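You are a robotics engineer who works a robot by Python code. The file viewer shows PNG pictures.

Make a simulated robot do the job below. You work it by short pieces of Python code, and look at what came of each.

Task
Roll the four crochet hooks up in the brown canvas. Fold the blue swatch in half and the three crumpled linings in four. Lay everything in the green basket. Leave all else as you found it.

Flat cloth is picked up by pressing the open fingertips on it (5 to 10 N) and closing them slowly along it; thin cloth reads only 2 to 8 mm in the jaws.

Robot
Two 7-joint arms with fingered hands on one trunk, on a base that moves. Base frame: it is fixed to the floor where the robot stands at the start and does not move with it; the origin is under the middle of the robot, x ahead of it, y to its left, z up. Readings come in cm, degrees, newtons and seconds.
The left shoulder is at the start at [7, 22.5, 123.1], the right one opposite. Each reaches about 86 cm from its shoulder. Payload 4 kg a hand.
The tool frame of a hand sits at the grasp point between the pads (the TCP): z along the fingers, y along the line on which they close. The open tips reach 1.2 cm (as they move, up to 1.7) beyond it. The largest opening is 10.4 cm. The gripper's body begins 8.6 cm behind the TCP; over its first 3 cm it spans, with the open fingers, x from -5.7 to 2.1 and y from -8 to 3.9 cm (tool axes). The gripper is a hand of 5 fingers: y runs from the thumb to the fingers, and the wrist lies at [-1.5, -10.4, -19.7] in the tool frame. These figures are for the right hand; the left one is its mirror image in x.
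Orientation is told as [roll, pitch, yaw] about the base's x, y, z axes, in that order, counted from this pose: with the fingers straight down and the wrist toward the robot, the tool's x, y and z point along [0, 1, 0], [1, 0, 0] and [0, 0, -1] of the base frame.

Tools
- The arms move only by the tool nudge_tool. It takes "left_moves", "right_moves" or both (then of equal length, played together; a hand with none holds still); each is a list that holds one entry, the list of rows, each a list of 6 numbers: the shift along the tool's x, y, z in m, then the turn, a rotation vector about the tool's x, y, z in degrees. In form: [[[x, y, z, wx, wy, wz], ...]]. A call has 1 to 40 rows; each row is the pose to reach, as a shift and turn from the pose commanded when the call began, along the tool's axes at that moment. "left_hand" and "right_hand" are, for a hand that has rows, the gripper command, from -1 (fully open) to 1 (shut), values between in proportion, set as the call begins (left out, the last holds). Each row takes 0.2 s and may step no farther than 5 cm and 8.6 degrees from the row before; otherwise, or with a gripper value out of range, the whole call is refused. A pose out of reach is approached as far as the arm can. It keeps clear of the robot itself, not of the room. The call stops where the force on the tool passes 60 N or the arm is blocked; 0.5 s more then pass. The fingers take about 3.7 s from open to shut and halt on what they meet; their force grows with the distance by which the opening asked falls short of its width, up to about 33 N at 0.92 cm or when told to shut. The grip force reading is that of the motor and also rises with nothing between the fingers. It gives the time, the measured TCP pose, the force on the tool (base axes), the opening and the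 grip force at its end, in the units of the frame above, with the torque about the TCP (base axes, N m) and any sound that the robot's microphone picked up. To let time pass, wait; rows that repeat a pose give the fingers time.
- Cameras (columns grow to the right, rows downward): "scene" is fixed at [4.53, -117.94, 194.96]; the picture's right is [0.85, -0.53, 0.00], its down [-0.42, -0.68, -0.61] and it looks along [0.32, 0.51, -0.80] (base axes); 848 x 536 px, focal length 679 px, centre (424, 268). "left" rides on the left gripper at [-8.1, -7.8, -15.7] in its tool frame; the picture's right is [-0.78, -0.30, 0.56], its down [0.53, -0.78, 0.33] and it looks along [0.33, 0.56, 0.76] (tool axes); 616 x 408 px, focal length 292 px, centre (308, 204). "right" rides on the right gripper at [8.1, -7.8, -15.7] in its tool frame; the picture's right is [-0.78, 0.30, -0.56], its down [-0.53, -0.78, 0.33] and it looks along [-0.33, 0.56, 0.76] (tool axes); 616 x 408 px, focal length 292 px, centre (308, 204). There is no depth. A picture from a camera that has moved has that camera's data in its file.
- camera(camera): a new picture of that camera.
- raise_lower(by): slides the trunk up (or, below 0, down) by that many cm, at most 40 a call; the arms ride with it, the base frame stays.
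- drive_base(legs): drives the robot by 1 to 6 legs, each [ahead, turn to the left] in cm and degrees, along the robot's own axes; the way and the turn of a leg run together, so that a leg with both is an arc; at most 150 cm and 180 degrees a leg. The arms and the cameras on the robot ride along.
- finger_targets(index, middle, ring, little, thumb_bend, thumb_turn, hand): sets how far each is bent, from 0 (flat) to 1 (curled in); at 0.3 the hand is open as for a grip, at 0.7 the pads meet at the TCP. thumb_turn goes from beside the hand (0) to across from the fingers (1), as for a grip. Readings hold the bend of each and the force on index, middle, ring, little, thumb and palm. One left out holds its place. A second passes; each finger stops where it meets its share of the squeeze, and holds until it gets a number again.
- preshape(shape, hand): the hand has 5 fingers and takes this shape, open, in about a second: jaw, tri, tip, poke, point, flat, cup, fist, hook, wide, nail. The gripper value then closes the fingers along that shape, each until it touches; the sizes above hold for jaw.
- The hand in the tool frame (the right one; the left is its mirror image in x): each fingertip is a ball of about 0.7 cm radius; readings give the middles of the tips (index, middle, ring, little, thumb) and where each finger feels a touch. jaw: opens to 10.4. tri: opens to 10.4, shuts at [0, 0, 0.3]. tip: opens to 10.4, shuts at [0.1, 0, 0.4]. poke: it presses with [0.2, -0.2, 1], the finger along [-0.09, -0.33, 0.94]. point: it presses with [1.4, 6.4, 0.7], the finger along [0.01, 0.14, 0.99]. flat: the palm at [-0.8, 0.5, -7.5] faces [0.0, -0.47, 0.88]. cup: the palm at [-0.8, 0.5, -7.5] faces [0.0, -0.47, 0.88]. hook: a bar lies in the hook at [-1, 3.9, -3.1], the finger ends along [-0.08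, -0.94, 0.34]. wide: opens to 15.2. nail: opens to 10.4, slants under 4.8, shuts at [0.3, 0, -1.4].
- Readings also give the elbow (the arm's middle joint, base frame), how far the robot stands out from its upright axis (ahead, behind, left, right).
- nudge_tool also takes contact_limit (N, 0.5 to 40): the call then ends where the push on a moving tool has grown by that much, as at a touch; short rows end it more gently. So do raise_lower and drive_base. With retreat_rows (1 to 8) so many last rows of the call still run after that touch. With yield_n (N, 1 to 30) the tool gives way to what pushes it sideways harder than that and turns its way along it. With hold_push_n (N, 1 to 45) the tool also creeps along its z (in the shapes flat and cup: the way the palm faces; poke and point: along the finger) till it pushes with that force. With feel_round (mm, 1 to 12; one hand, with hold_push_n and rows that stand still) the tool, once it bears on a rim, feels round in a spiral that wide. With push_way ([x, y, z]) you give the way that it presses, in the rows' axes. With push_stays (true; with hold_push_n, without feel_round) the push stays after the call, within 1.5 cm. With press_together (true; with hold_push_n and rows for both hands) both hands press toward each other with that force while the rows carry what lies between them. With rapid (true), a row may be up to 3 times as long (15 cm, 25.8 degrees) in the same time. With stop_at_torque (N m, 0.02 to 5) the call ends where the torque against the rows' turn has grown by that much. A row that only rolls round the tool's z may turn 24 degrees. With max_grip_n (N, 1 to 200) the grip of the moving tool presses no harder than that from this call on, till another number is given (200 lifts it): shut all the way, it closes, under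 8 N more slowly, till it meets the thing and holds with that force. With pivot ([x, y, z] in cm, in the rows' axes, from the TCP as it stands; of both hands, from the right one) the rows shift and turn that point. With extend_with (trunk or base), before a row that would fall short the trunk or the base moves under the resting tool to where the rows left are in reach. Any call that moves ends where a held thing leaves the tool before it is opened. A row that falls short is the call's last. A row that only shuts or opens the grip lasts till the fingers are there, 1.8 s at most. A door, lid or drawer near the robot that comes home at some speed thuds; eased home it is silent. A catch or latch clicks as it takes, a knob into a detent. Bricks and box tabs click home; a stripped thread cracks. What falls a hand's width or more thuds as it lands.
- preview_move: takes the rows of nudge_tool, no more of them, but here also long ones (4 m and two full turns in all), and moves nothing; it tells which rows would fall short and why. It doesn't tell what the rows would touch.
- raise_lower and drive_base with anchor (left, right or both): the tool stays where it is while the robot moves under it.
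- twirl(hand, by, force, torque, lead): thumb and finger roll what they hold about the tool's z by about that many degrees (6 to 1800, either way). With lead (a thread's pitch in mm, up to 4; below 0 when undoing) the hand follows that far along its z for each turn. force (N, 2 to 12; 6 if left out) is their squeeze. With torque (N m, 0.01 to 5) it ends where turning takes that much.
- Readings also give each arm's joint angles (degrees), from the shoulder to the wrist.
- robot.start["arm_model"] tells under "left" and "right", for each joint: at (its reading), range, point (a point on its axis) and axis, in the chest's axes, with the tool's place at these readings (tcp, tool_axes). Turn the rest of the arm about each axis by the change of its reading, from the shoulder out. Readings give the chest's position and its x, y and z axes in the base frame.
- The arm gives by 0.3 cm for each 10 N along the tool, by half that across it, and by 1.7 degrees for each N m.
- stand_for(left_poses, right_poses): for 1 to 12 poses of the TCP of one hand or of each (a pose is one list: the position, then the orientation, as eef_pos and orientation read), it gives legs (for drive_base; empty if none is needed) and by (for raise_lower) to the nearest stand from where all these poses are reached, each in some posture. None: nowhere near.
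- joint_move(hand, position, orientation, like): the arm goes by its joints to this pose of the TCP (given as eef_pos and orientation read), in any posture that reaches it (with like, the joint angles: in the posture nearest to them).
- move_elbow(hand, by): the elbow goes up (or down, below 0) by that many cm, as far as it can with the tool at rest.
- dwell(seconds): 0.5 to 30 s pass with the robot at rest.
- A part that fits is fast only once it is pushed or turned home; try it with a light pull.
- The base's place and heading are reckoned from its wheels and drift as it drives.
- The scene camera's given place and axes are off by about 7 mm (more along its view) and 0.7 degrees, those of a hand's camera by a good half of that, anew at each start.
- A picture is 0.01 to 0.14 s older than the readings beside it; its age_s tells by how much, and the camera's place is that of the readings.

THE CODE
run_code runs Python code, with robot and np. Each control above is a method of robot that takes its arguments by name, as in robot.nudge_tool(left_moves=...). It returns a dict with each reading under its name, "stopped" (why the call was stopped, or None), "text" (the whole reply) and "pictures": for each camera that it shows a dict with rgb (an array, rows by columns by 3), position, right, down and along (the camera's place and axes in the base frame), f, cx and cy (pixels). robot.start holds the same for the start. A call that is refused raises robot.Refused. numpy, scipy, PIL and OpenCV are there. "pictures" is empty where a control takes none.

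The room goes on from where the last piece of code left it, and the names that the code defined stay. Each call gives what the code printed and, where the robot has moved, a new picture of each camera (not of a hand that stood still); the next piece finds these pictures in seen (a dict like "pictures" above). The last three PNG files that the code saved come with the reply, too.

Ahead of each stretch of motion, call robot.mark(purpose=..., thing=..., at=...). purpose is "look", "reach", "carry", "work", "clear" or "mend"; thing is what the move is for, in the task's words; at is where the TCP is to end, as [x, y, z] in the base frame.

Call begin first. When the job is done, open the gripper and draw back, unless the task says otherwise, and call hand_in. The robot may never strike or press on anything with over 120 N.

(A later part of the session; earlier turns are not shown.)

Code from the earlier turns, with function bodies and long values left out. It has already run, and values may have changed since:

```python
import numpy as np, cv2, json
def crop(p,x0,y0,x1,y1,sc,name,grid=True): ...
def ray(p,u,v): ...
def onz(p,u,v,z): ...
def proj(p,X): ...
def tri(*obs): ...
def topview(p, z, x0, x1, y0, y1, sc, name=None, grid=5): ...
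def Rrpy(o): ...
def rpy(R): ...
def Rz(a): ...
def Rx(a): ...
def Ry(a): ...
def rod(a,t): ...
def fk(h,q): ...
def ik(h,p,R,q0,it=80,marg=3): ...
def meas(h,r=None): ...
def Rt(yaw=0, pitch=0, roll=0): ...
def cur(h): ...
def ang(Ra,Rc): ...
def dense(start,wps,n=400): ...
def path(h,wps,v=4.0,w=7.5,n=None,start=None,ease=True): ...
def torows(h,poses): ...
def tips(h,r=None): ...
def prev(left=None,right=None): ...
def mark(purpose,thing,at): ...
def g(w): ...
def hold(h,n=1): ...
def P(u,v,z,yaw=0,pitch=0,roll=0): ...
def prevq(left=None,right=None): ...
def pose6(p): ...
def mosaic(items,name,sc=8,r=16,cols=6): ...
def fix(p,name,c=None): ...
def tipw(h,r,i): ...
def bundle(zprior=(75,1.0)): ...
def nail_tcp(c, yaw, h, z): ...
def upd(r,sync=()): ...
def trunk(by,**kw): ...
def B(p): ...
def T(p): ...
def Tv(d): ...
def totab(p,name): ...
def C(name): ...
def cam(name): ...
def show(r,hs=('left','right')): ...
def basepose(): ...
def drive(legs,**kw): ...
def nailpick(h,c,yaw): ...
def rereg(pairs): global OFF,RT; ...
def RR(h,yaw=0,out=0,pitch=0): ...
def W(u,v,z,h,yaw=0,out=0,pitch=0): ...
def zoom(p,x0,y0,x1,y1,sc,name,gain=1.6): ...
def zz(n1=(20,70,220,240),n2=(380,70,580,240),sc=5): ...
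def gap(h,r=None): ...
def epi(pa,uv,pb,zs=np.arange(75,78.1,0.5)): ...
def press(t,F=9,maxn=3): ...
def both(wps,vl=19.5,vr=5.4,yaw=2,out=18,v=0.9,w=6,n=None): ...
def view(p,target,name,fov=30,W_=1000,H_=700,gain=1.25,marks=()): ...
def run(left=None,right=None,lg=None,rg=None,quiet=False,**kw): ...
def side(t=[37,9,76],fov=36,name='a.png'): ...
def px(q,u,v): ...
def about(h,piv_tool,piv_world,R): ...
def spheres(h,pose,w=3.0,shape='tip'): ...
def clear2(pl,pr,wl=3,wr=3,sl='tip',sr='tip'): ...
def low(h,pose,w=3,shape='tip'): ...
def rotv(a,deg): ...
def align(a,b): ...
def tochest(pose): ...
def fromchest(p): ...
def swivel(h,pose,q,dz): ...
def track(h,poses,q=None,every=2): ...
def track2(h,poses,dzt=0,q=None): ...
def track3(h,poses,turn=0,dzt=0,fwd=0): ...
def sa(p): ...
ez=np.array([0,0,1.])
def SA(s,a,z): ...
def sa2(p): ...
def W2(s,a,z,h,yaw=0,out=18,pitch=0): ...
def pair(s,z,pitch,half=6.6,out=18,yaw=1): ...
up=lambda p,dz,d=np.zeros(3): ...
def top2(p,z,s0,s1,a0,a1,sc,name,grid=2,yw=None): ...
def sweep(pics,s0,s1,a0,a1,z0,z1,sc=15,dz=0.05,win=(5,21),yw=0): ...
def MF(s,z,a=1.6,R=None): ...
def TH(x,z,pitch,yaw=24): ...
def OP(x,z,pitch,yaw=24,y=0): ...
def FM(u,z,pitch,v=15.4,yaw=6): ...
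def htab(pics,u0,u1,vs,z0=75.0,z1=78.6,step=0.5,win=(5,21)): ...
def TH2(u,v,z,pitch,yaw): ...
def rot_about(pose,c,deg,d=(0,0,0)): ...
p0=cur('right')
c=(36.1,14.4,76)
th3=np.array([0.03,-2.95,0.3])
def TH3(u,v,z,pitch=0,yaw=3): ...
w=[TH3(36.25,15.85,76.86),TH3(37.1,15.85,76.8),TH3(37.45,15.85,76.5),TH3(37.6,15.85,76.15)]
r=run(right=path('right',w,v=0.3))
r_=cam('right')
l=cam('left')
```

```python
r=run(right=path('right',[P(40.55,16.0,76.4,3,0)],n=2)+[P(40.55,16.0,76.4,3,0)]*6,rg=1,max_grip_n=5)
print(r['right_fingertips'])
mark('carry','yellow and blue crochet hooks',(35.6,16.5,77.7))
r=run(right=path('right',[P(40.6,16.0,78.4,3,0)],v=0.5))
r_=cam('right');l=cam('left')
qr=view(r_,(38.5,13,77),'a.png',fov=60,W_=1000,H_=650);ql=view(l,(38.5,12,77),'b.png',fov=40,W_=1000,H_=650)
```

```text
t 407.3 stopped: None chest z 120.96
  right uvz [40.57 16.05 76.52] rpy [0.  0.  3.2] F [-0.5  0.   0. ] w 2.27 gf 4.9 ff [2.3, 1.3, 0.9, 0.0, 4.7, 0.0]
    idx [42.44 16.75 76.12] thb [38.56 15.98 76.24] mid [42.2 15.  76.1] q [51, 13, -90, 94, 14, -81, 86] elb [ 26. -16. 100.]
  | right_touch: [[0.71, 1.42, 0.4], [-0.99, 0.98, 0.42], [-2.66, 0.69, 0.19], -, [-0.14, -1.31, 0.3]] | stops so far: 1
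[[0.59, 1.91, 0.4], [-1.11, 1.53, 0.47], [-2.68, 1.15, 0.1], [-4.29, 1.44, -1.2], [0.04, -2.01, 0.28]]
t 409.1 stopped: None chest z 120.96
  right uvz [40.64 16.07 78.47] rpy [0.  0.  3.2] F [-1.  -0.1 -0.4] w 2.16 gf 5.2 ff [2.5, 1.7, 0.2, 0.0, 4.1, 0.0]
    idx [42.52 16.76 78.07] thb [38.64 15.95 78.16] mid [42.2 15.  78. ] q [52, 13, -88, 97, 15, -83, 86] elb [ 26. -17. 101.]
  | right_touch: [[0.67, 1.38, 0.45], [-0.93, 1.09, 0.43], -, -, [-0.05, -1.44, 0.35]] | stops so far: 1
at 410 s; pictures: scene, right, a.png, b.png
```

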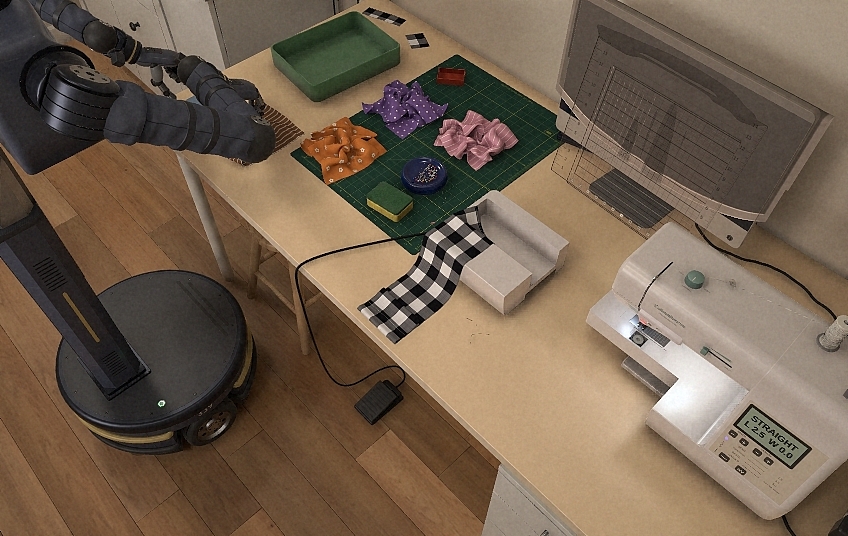

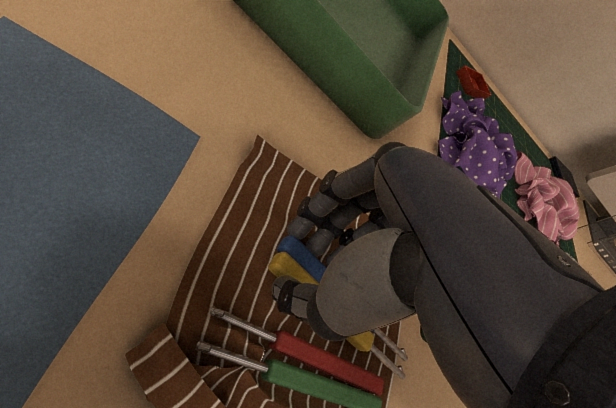

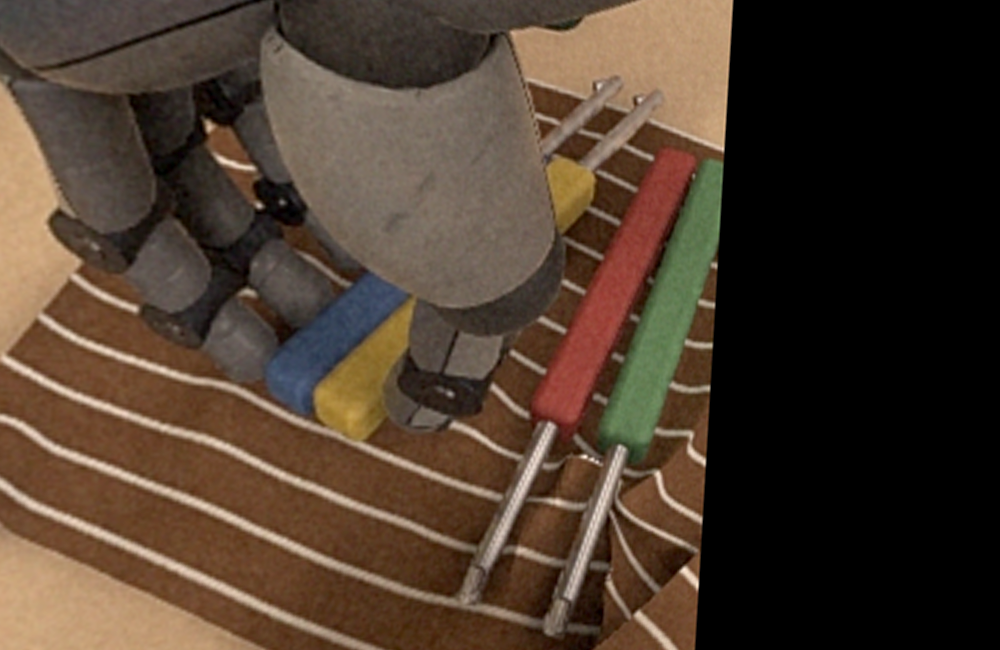

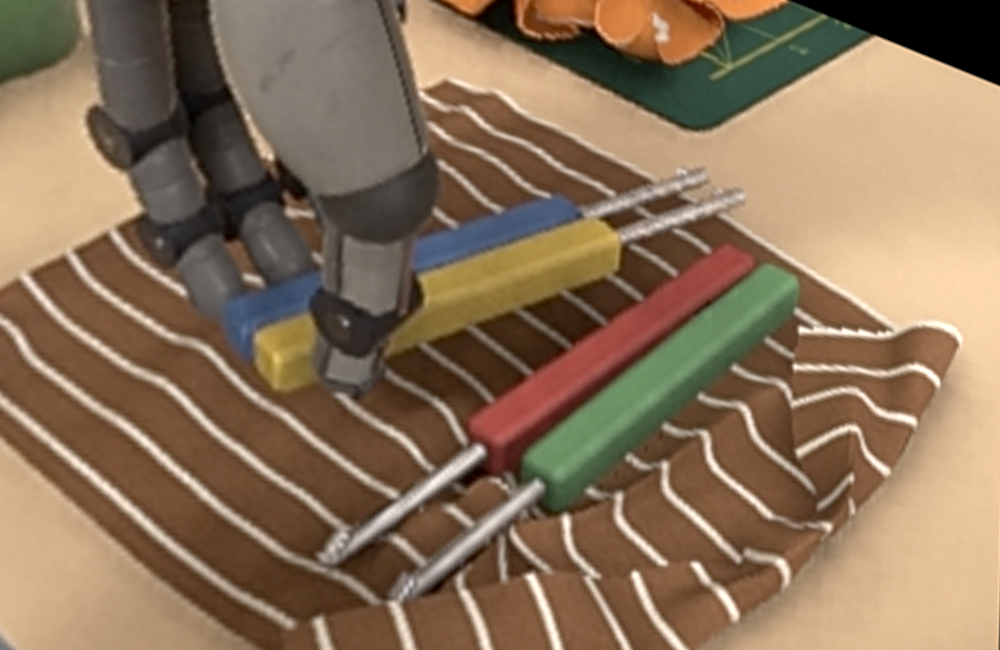

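```python
D={}
for n,a,b in [('Ytip',(745,194),(662,95)),('Btip',(708,175),(620,82)),('Yroot',(621,238),(586,166)),('Broot',(584,213),(545,150)),('Rtip',(325,560),(467,600)),('Gtip',(395,598),(553,634)),('Rroot',(483,451),(548,424)),('Groot',(538,487),(618,448)),('YB end top',(254,333),(314,388)),('Rend',(738,252),(677,153)),('Gend',(780,271),(715,163))]:
    X,e=tri((ql,*a),(qr,*b));D[n]=X;print(n,X,e)
def yw(a,b):d=a-b;d=d*np.sign(d[1]);return round(float(np.degrees(np.arctan2(-d[0],d[1]))),1),round(float(np.degrees(np.arctan2(d[2],d[1]))),1)
print('Y',yw(D['Ytip'],D['Yroot']),'pair',yw((D['Ytip']+D['Btip'])/2,D['YB end top']-ez*0.5),'R',yw(D['Rtip'],D['Rend']-ez*0.5),'G',yw(D['Gtip'],D['Gend']-ez*0.5))
```

```text
Ytip [38.22  3.75 76.97] [0.05, 0.05]
Btip [39.53  3.71 76.89] [0.05, 0.05]
Yroot [38.83  7.67 77.23] [0.03, 0.03]
Broot [39.92  7.92 77.51] [0.03, 0.03]
Rtip [36.23 18.68 75.97] [0.04, 0.04]
Gtip [34.35 18.44 76.27] [0.05, 0.05]
Rroot [36.61 14.17 75.76] [0.0, 0.0]
Groot [34.92 14.05 75.88] [0.02, 0.02]
YB end top [40.73 17.02 78.23] [0.1, 0.1]
Rend [37.1   5.23 76.48] [0.04, 0.04]
Gend [36.08  4.77 76.2 ] [0.06, 0.06]
Y (-8.8, 3.8) pair (-7.9, 3.4) R (3.7, -0.0) G (7.2, 2.4)
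at 410 s; pictures: none, as the robot has not moved
```

```python
p0=cur('right');c=np.array([40.03,12,77.42])
def tf(M,t): return (M@(p0[0]-c)+np.array(t,float),M@p0[1])
M=Rz(13.4)@Rx(-3.0)
w=[tf(Rz(5)@Rx(-3.0),(38.8,12.2,77.8)),tf(M,(35.9,12.6,77.7)),tf(M,(35.9,12.6,76.98))]
pR=path('right',w,v=0.6,w=3)
cl=[clear2(cur('left'),b,4,2.3,'tip','jaw')[0] for b in pR];print(cl)
if min(cl)>0:
    r=run(right=pR)
    r_=cam('right');l=cam('left')
    qr=view(r_,(36,13,76.5),'a.png',fov=60,W_=1000,H_=650);ql=view(l,(36,12,76.5),'b.png',fov=40,W_=1000,H_=650)
```

```text
[3.2, 3.1, 3.1, 3.2, 3.4, 3.7, 3.5, 3.0, 2.5, 2.4, 2.6, 2.7]
t 414.3 stopped: None chest z 121.02
  right uvz [35.5  16.71 77.84] rpy [-3.1  0.1 16.2] F [ 0.1 -0.8  2.4] w 2.11 gf 4.5 ff [2.6, 1.6, 0.5, 0.1, 4.3, 0.0]
    idx [37.17 17.79 77.41] thb [33.59 16.18 77.59] mid [37.3 16.1 77.4] q [52, 15, -94, 104, 14, -82, 80] elb [ 26. -18. 101.]
  | right_touch: [[0.72, 1.36, 0.45], [-0.98, 1.17, 0.33], [-2.59, 0.73, 0.46], -, [-0.08, -1.37, 0.31]] | stops so far: 1
at 415 s; pictures: scene, right, a.png, b.png
```

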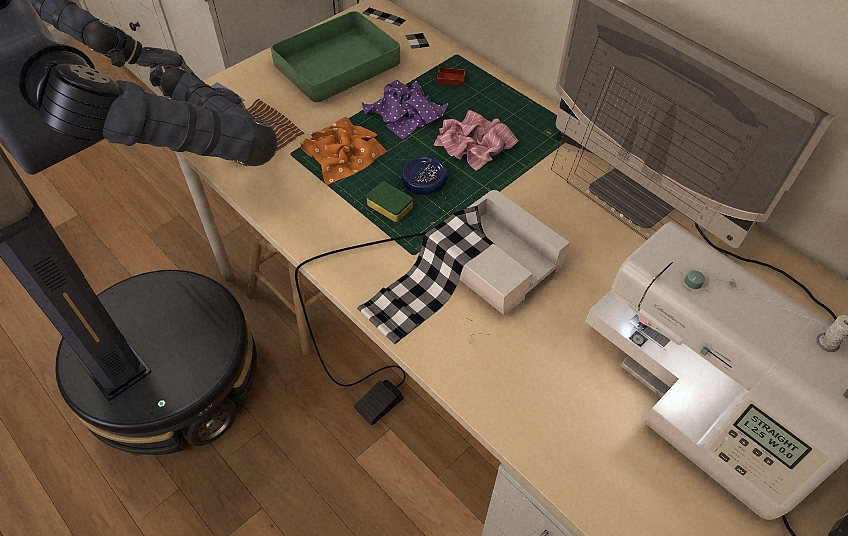

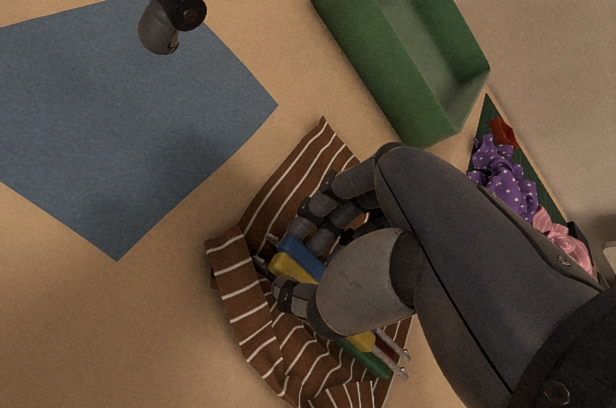

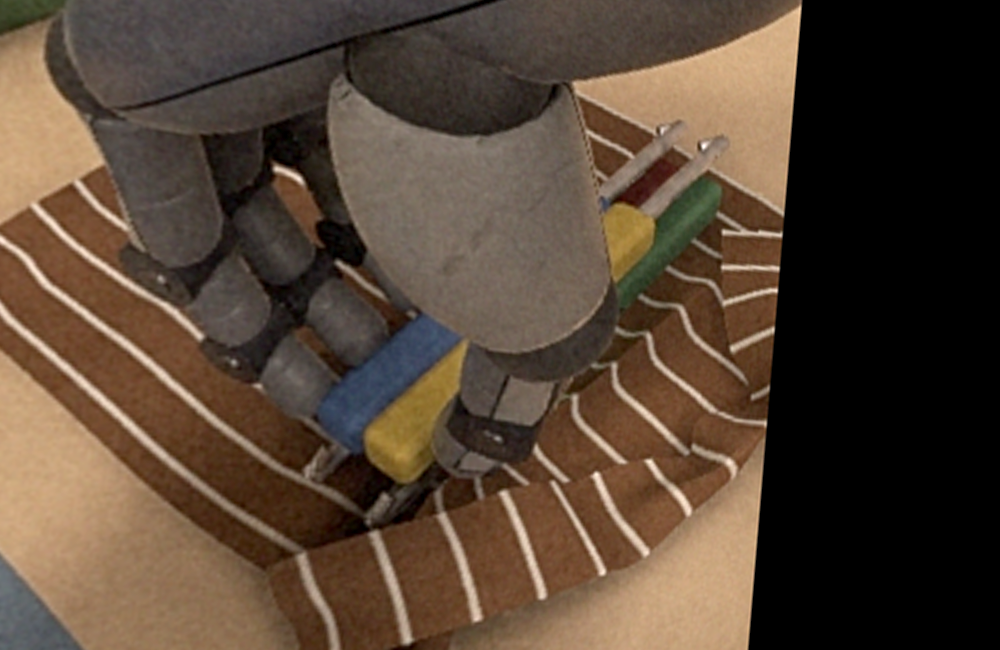

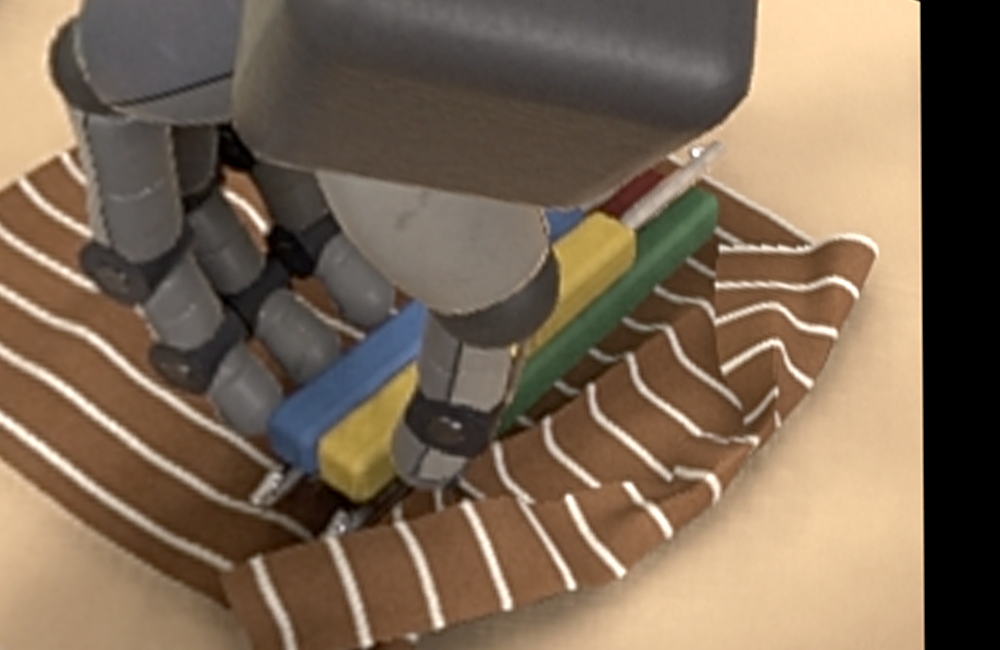

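```python
p,R=cur('right')
r=run(right=path('right',[(p-ez*0.27,R)],n=2),quiet=True)
mark('clear','yellow and blue crochet hooks',(34.5,14,82))
r=run(right=hold('right',3),rg=g(3.7),max_grip_n=20,quiet=True)
print(r['right_width'],r['right_finger forces'])
r=run(right=path('right',[(p+ez*1.8,R),P(33.6,14.0,81.5,10,5)],v=1.2))
r_=cam('right');l=cam('left')
qr=view(r_,(35,13,76.5),'a.png',fov=60,W_=1000,H_=650);ql=view(l,(35,12,76.5),'b.png',fov=42,W_=1000,H_=650)
topview(r_,76.25,26,46,0,24,42,'c.png',grid=2)
```

```text
3.5 [0.1, 0.0, 0.0, 0.0, 0.0, 0.0]
t 421.0 stopped: None chest z 121.06
  right uvz [33.66 14.06 81.58] rpy [ 0.1  5.1 10. ] F [ 1.2 -0.   0.7] w 3.5 gf 0.1 ff [0.1, 0.0, 0.1, 0.0, 0.1, 0.1]
    idx [35.95 15.09 81.01] thb [31.01 13.57 81.46] mid [36.3 13.5 80.9] q [52, 19, -89, 113, 21, -90, 83] elb [ 26. -20. 102.]
  | stops so far: 1
at 421 s; pictures: scene, right, a.png, b.png, c.png
```

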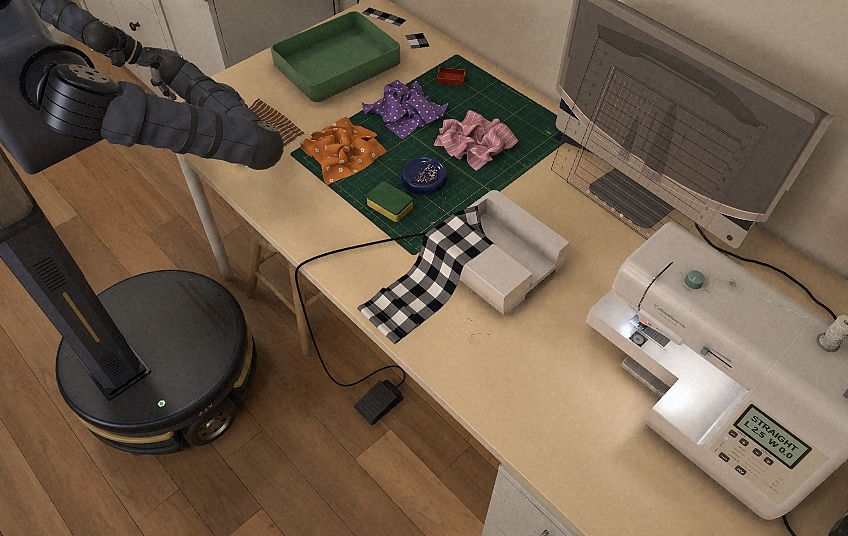

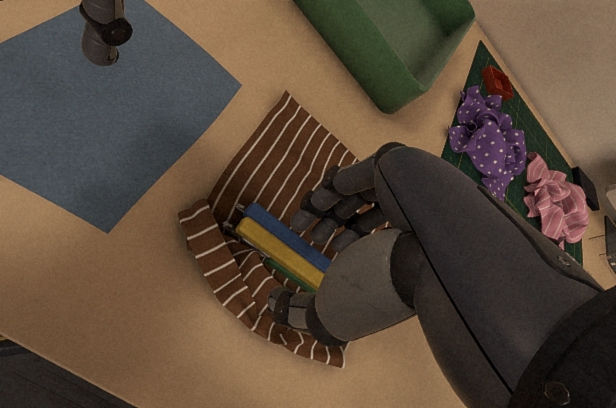

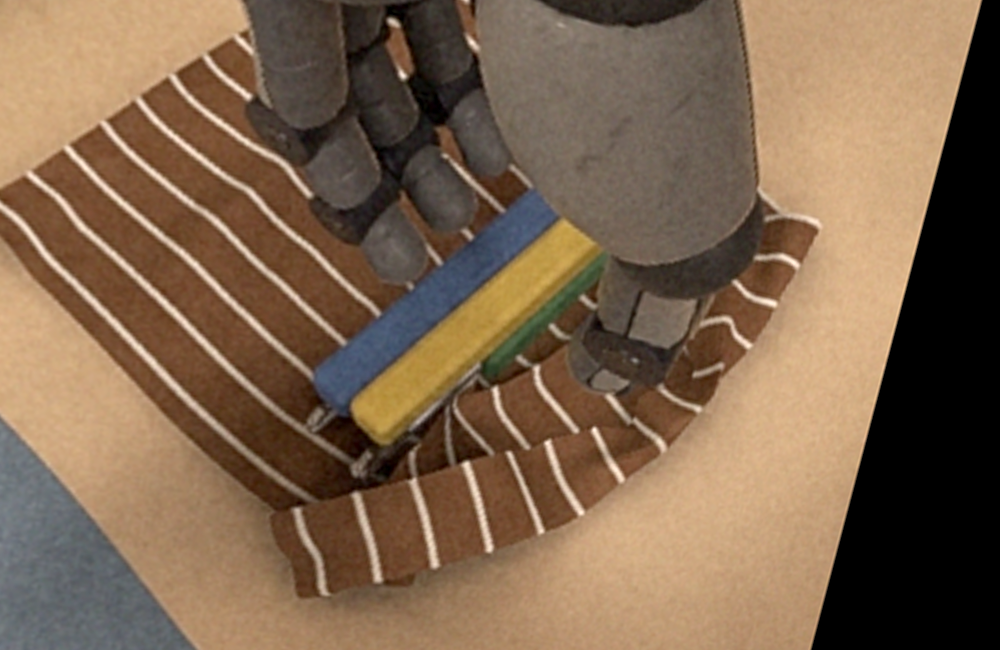

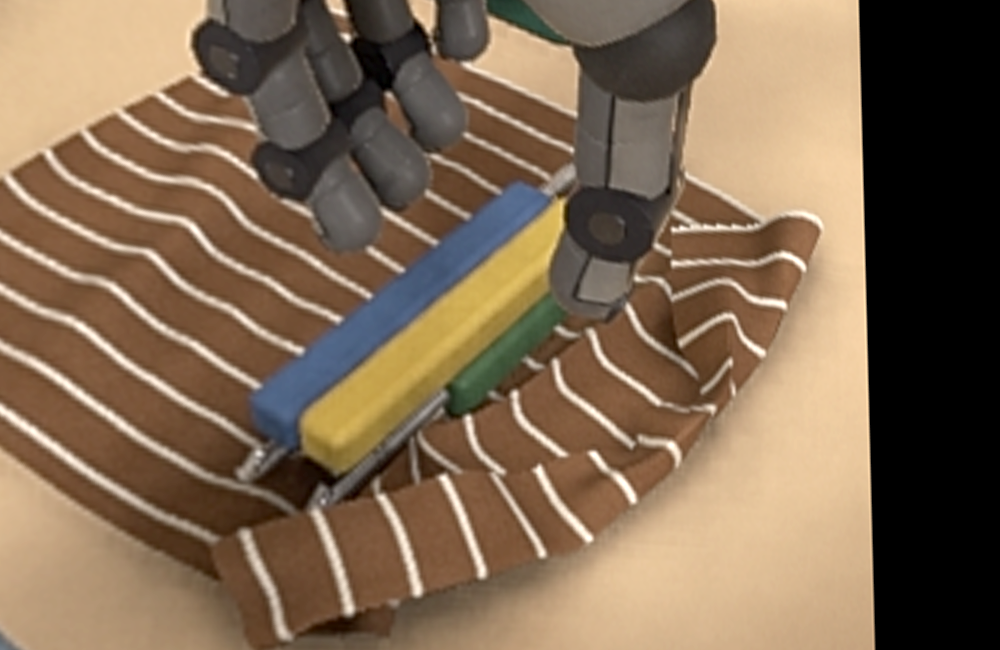

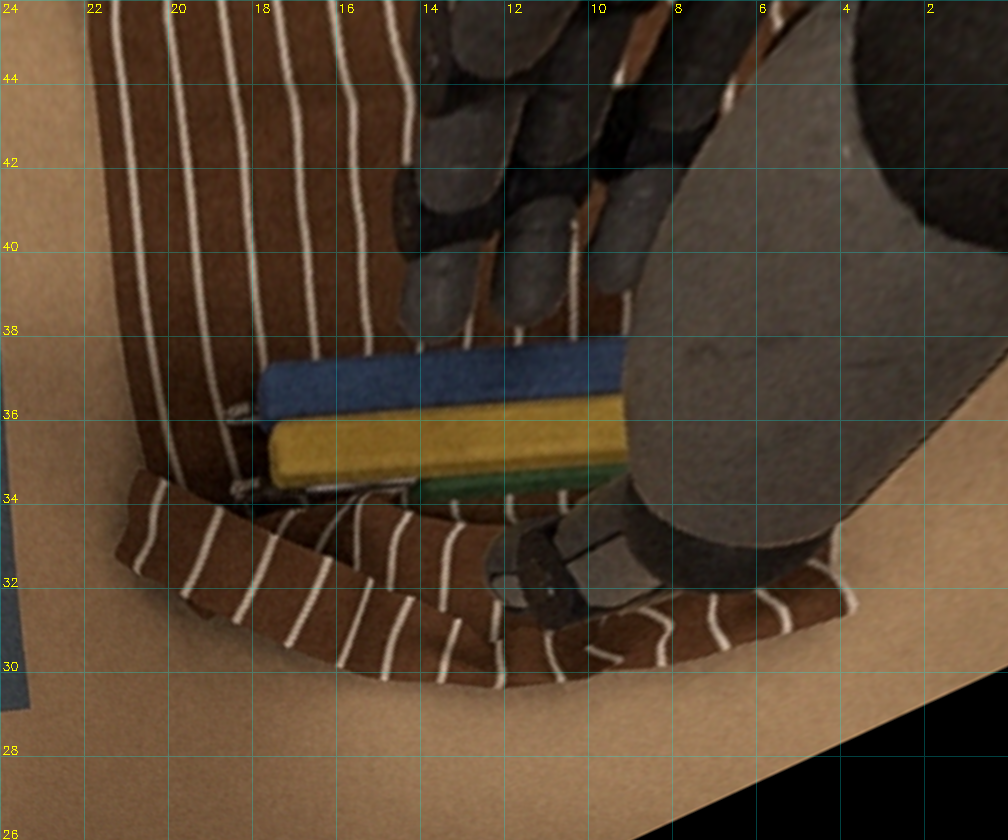

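```python
ix=np.array([0.2,3.45,0.4])
def IX(u,v,z,yaw=50,pitch=10,h='right'): return about(h,ix*[1 if h=='right' else -1,1,1],(u,v,z),Rt(yaw,pitch))
r=upd(robot.preshape(shape='tip',hand='right'))
w=[IX(33.5,11.5,81,40,8),IX(32.4,10.0,78.3)]
pA=path('right',w,n=9)
mark('mend','brown canvas corner',IX(28.5,3.8,76)[0])
track('right',pA,every=4)
r=run(right=pA,rg=g(5.5),max_grip_n=20)
r_=cam('right');l=cam('left')
topview(r_,76.25,26,40,0,22,48,'a.png',grid=2);topview(l,76.25,26,40,0,22,48,'b.png',grid=2)
```

```text
0 [ 53  20 -89 114  21 -89  82] err 0.0 elb(chest) [ 32. -32. -19.] wr [ 32.  -1. -19.]
4 [ 57  30 -92 120  29 -74  64] err 0.0 elb(chest) [ 32. -37. -16.] wr [ 33.  -7. -18.]
8 [ 59  37 -97 119  36 -60  45] err 0.0 elb(chest) [ 31. -41. -14.] wr [ 34. -10. -21.]
t 424.1 stopped: None chest z 121.01
  right uvz [30.46  7.34 79.32] rpy [-0.2 10.  50.1] F [ 0.6 -0.3  2.8] w 5.3 gf 0.1 ff [0.0, 0.1, 0.1, 0.1, 0.1, 0.0]
    idx [32.54  9.86 78.3 ] thb [28.11  4.5  79.68] mid [31.4  7.  84.1] q [60, 36, -98, 119, 36, -60, 45] elb [ 25. -29. 107.]
  | stops so far: 1
at 424 s; pictures: scene, right, a.png, b.png
```

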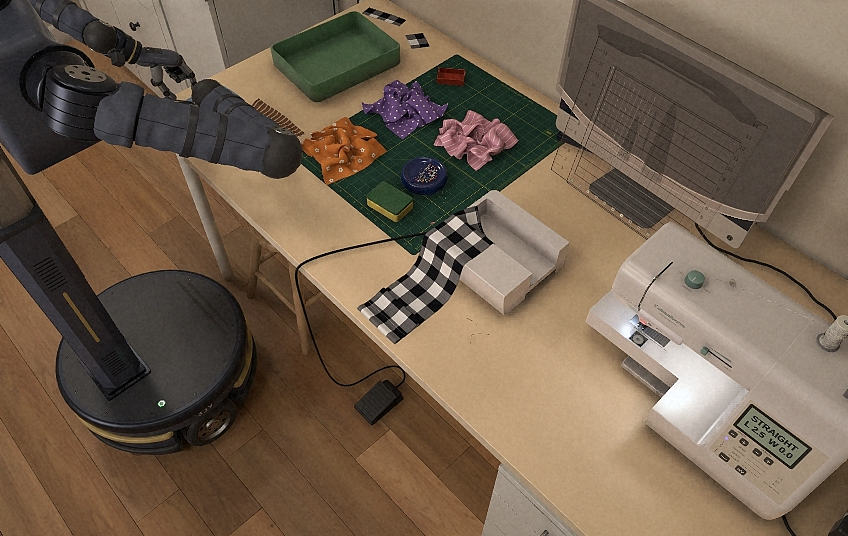

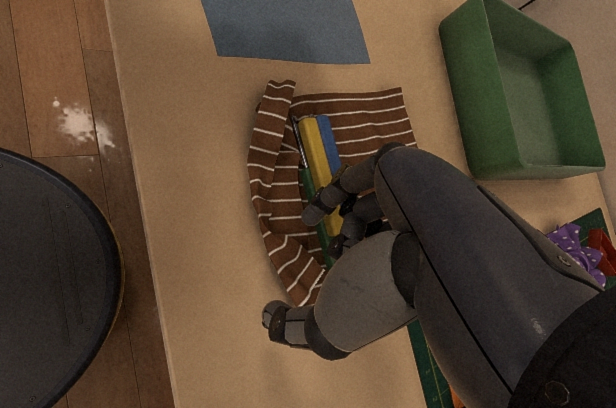

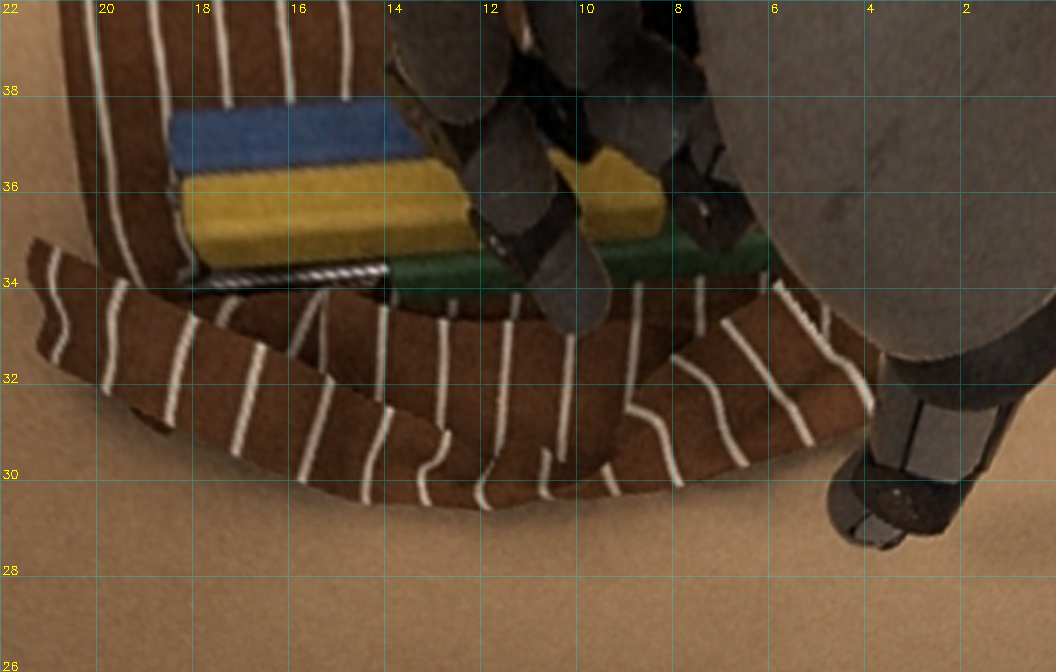

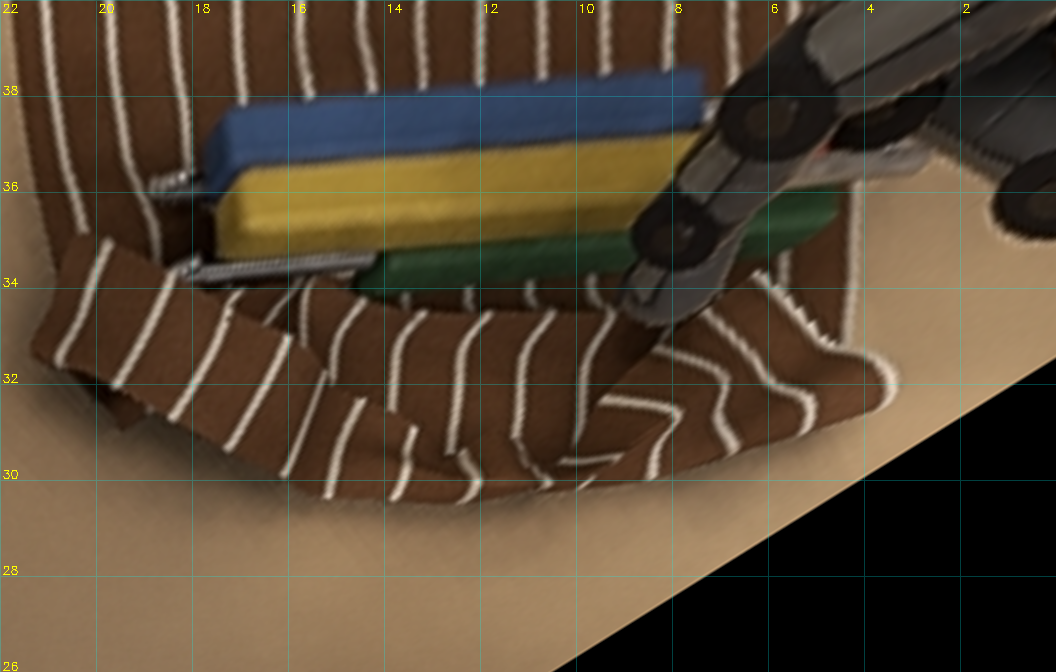

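```python
pS=cam('scene'); pL=cam('left'); pR=cam('right')
from PIL import Image
Image.fromarray(pS['rgb']).save('s.png');Image.fromarray(pL['rgb']).save('l.png');Image.fromarray(pR['rgb']).save('r.png')
```

```text
at 424 s; pictures: s.png, l.png, r.png
```

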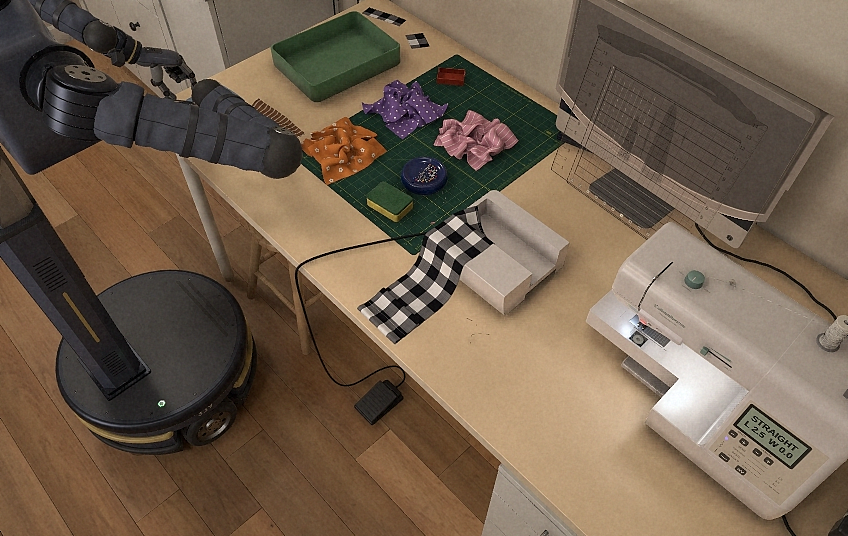

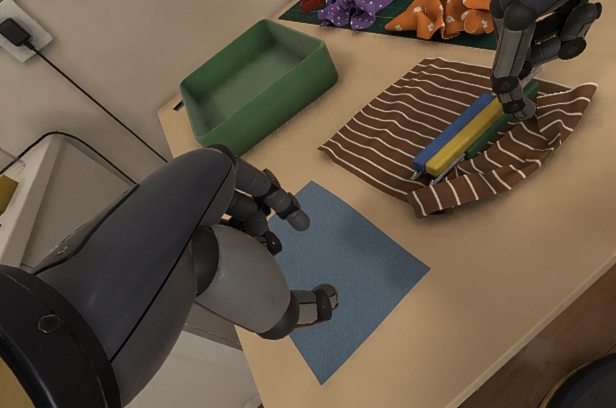

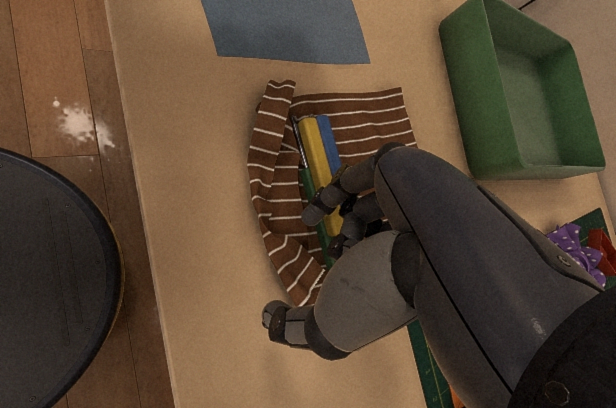

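```python
qL=view(pL,(34,11,76),'a.png',fov=50)
qR=view(pR,(33,11,76),'b.png',fov=60)
topview(pR,76,24,44,0,26,36,'c.png',grid=2)
print(tips('right').round(2)); print(cur('right')[0], ix)
print(pL['position'],pR['position'])
```

```text
[[32.54  9.86 78.3 ]
 [31.41  6.99 84.06]
 [32.52  5.9  84.91]
 [33.39  5.3  85.48]
 [28.11  4.5  79.68]]
[30.41392978  7.32194892 79.29300931] [0.2  3.45 0.4 ]
[20.28391756 28.08762311 97.54881101] [21.93639561  8.65418789 95.42557132]
at 424 s; pictures: a.png, b.png, c.png
```

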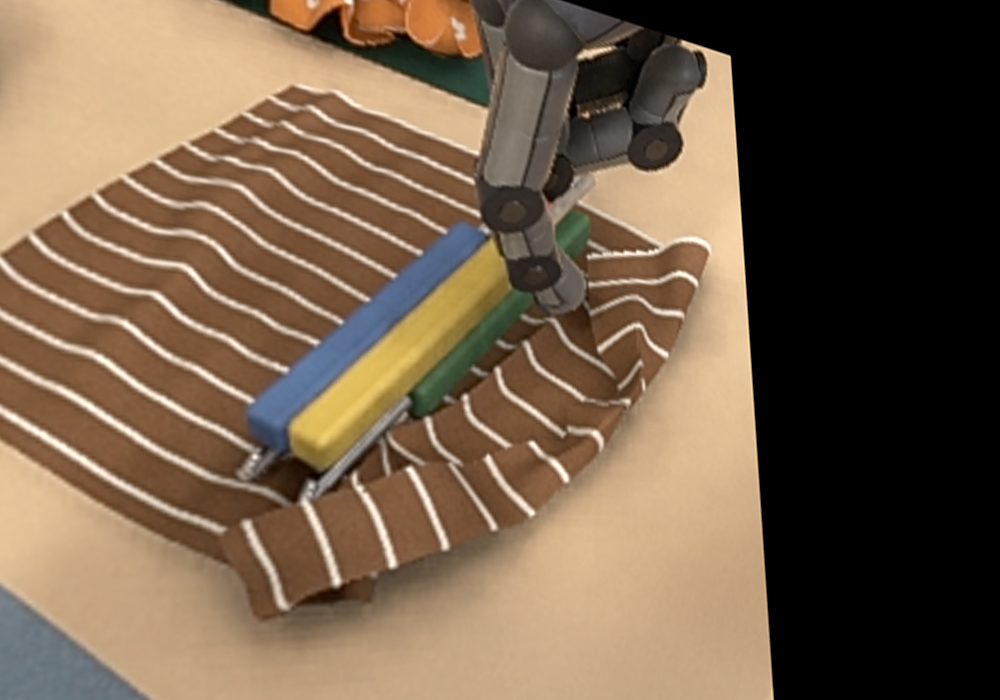

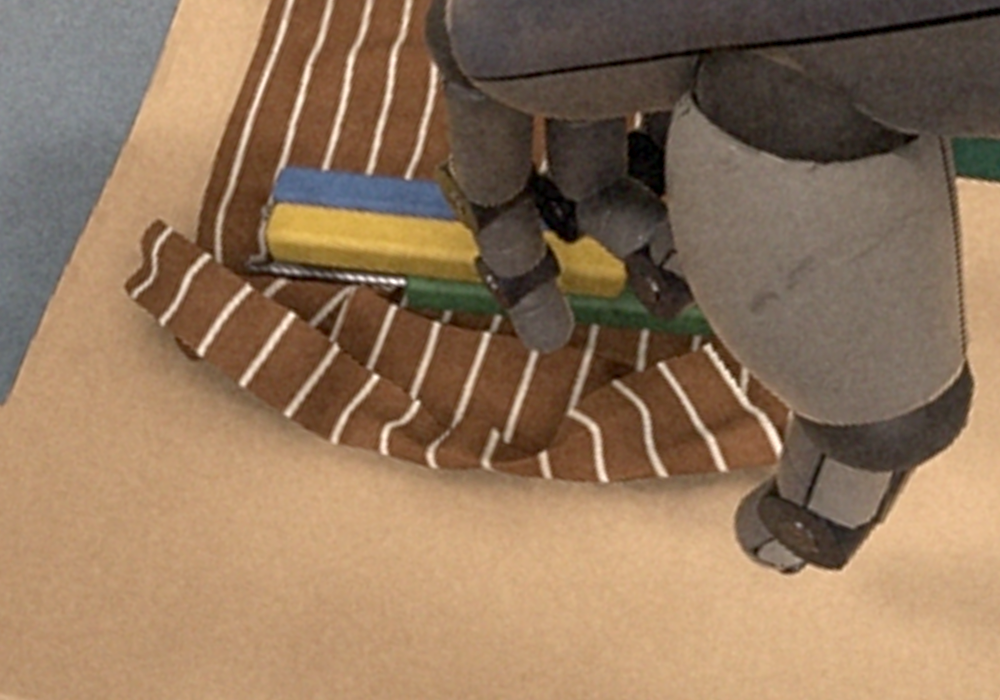

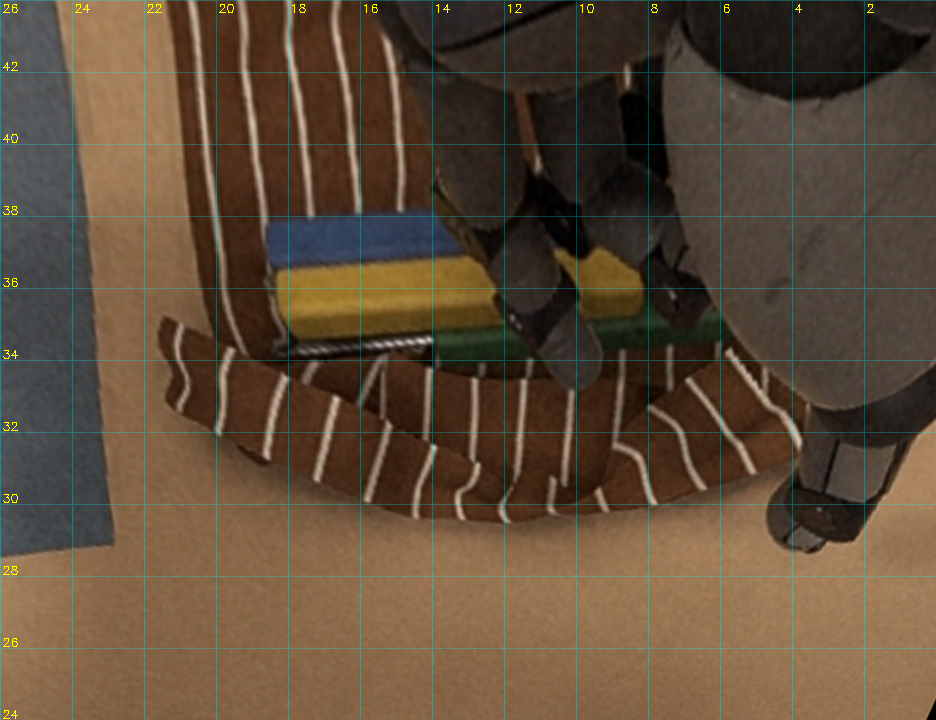

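```python
wps=[IX(32.35,10.0,76.3),IX(32.1,9.3,76.02),IX(31.2,7,75.97),IX(28.7,3.8,75.97),IX(27.6,3.0,76.3)]
mark('work','brown canvas: open out near corner',wps[-1][0])
pp=path('right',wps,v=0.8)
print(len(pp))
r=run(right=pp)
pL=cam('left');pR=cam('right')
qL=view(pL,(32,11,76),'a.png',fov=50)
qR=view(pR,(32,11,76),'b.png',fov=70)
print(tips('right').round(2))
```

```text
16
t 427.6 stopped: None chest z 121.0
  right uvz [25.68  0.36 77.38] rpy [-0.2  9.9 50. ] F [ 0.6 -0.3  2.2] w 5.37 gf 0.0 ff [0.0, 0.0, 0.0, 0.0, 0.0, 0.0]
    idx [27.76  2.87 76.36] thb [23.32 -2.47 77.73] mid [26.6  0.  82.1] q [54, 50, -102, 128, 27, -55, 46] elb [ 19. -35. 108.]
  | stops so far: 1
[[27.76  2.87 76.36]
 [26.62  0.   82.12]
 [27.72 -1.09 82.97]
 [28.6  -1.69 83.54]
 [23.32 -2.47 77.73]]
at 428 s; pictures: scene, right, a.png, b.png
```

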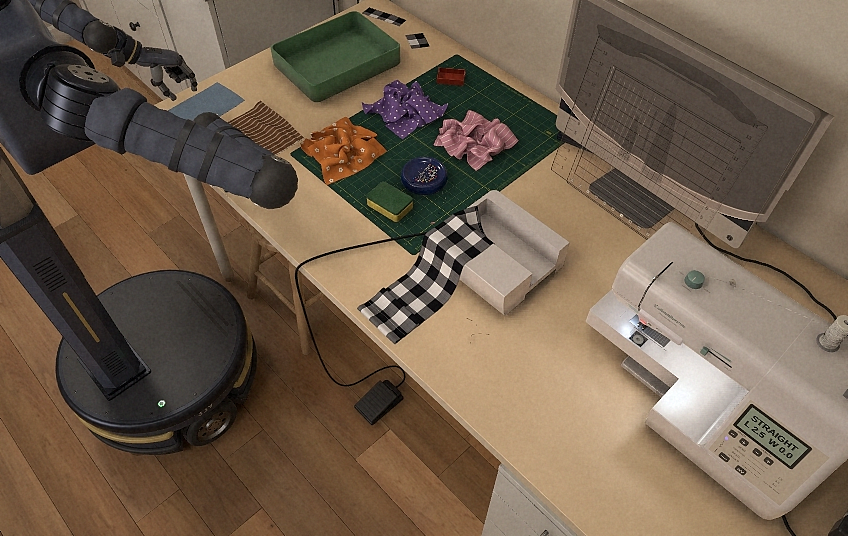

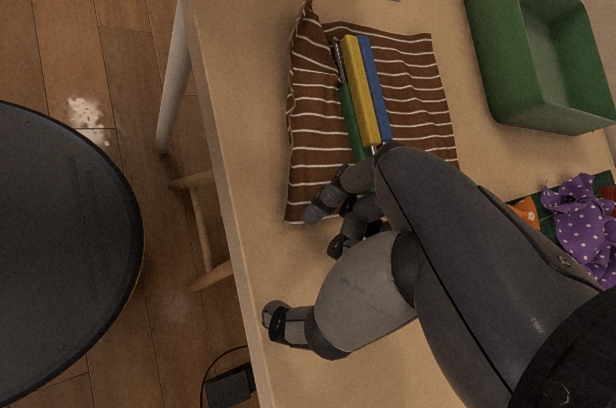

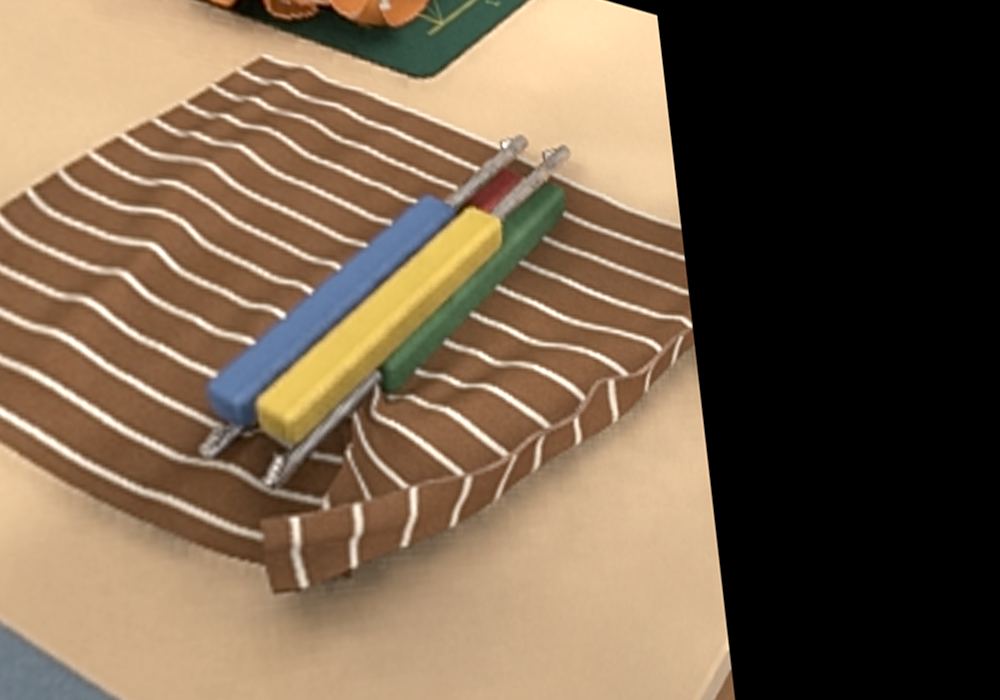

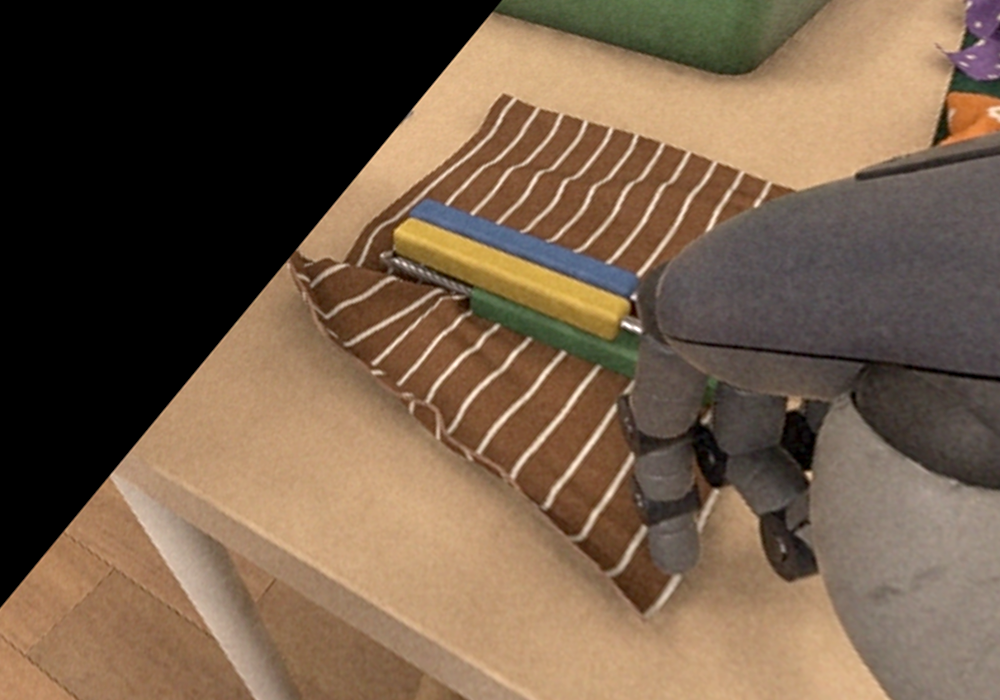

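```python
Image.fromarray(cv2.resize(pR['rgb'][0:260,240:480],None,fx=4,fy=4,interpolation=cv2.INTER_CUBIC)).save('a.png')
topview(pL,75.2,24,54,-2,26,30,'b.png',grid=2)
topview(pR,75.2,24,54,-2,26,30,'c.png',grid=2)
print(pL['position'],pR['position'])
```

```text
[20.28195414 28.07778412 97.55881371] [17.1567791   1.68922387 93.47529989]
at 428 s; pictures: a.png, b.png, c.png
```

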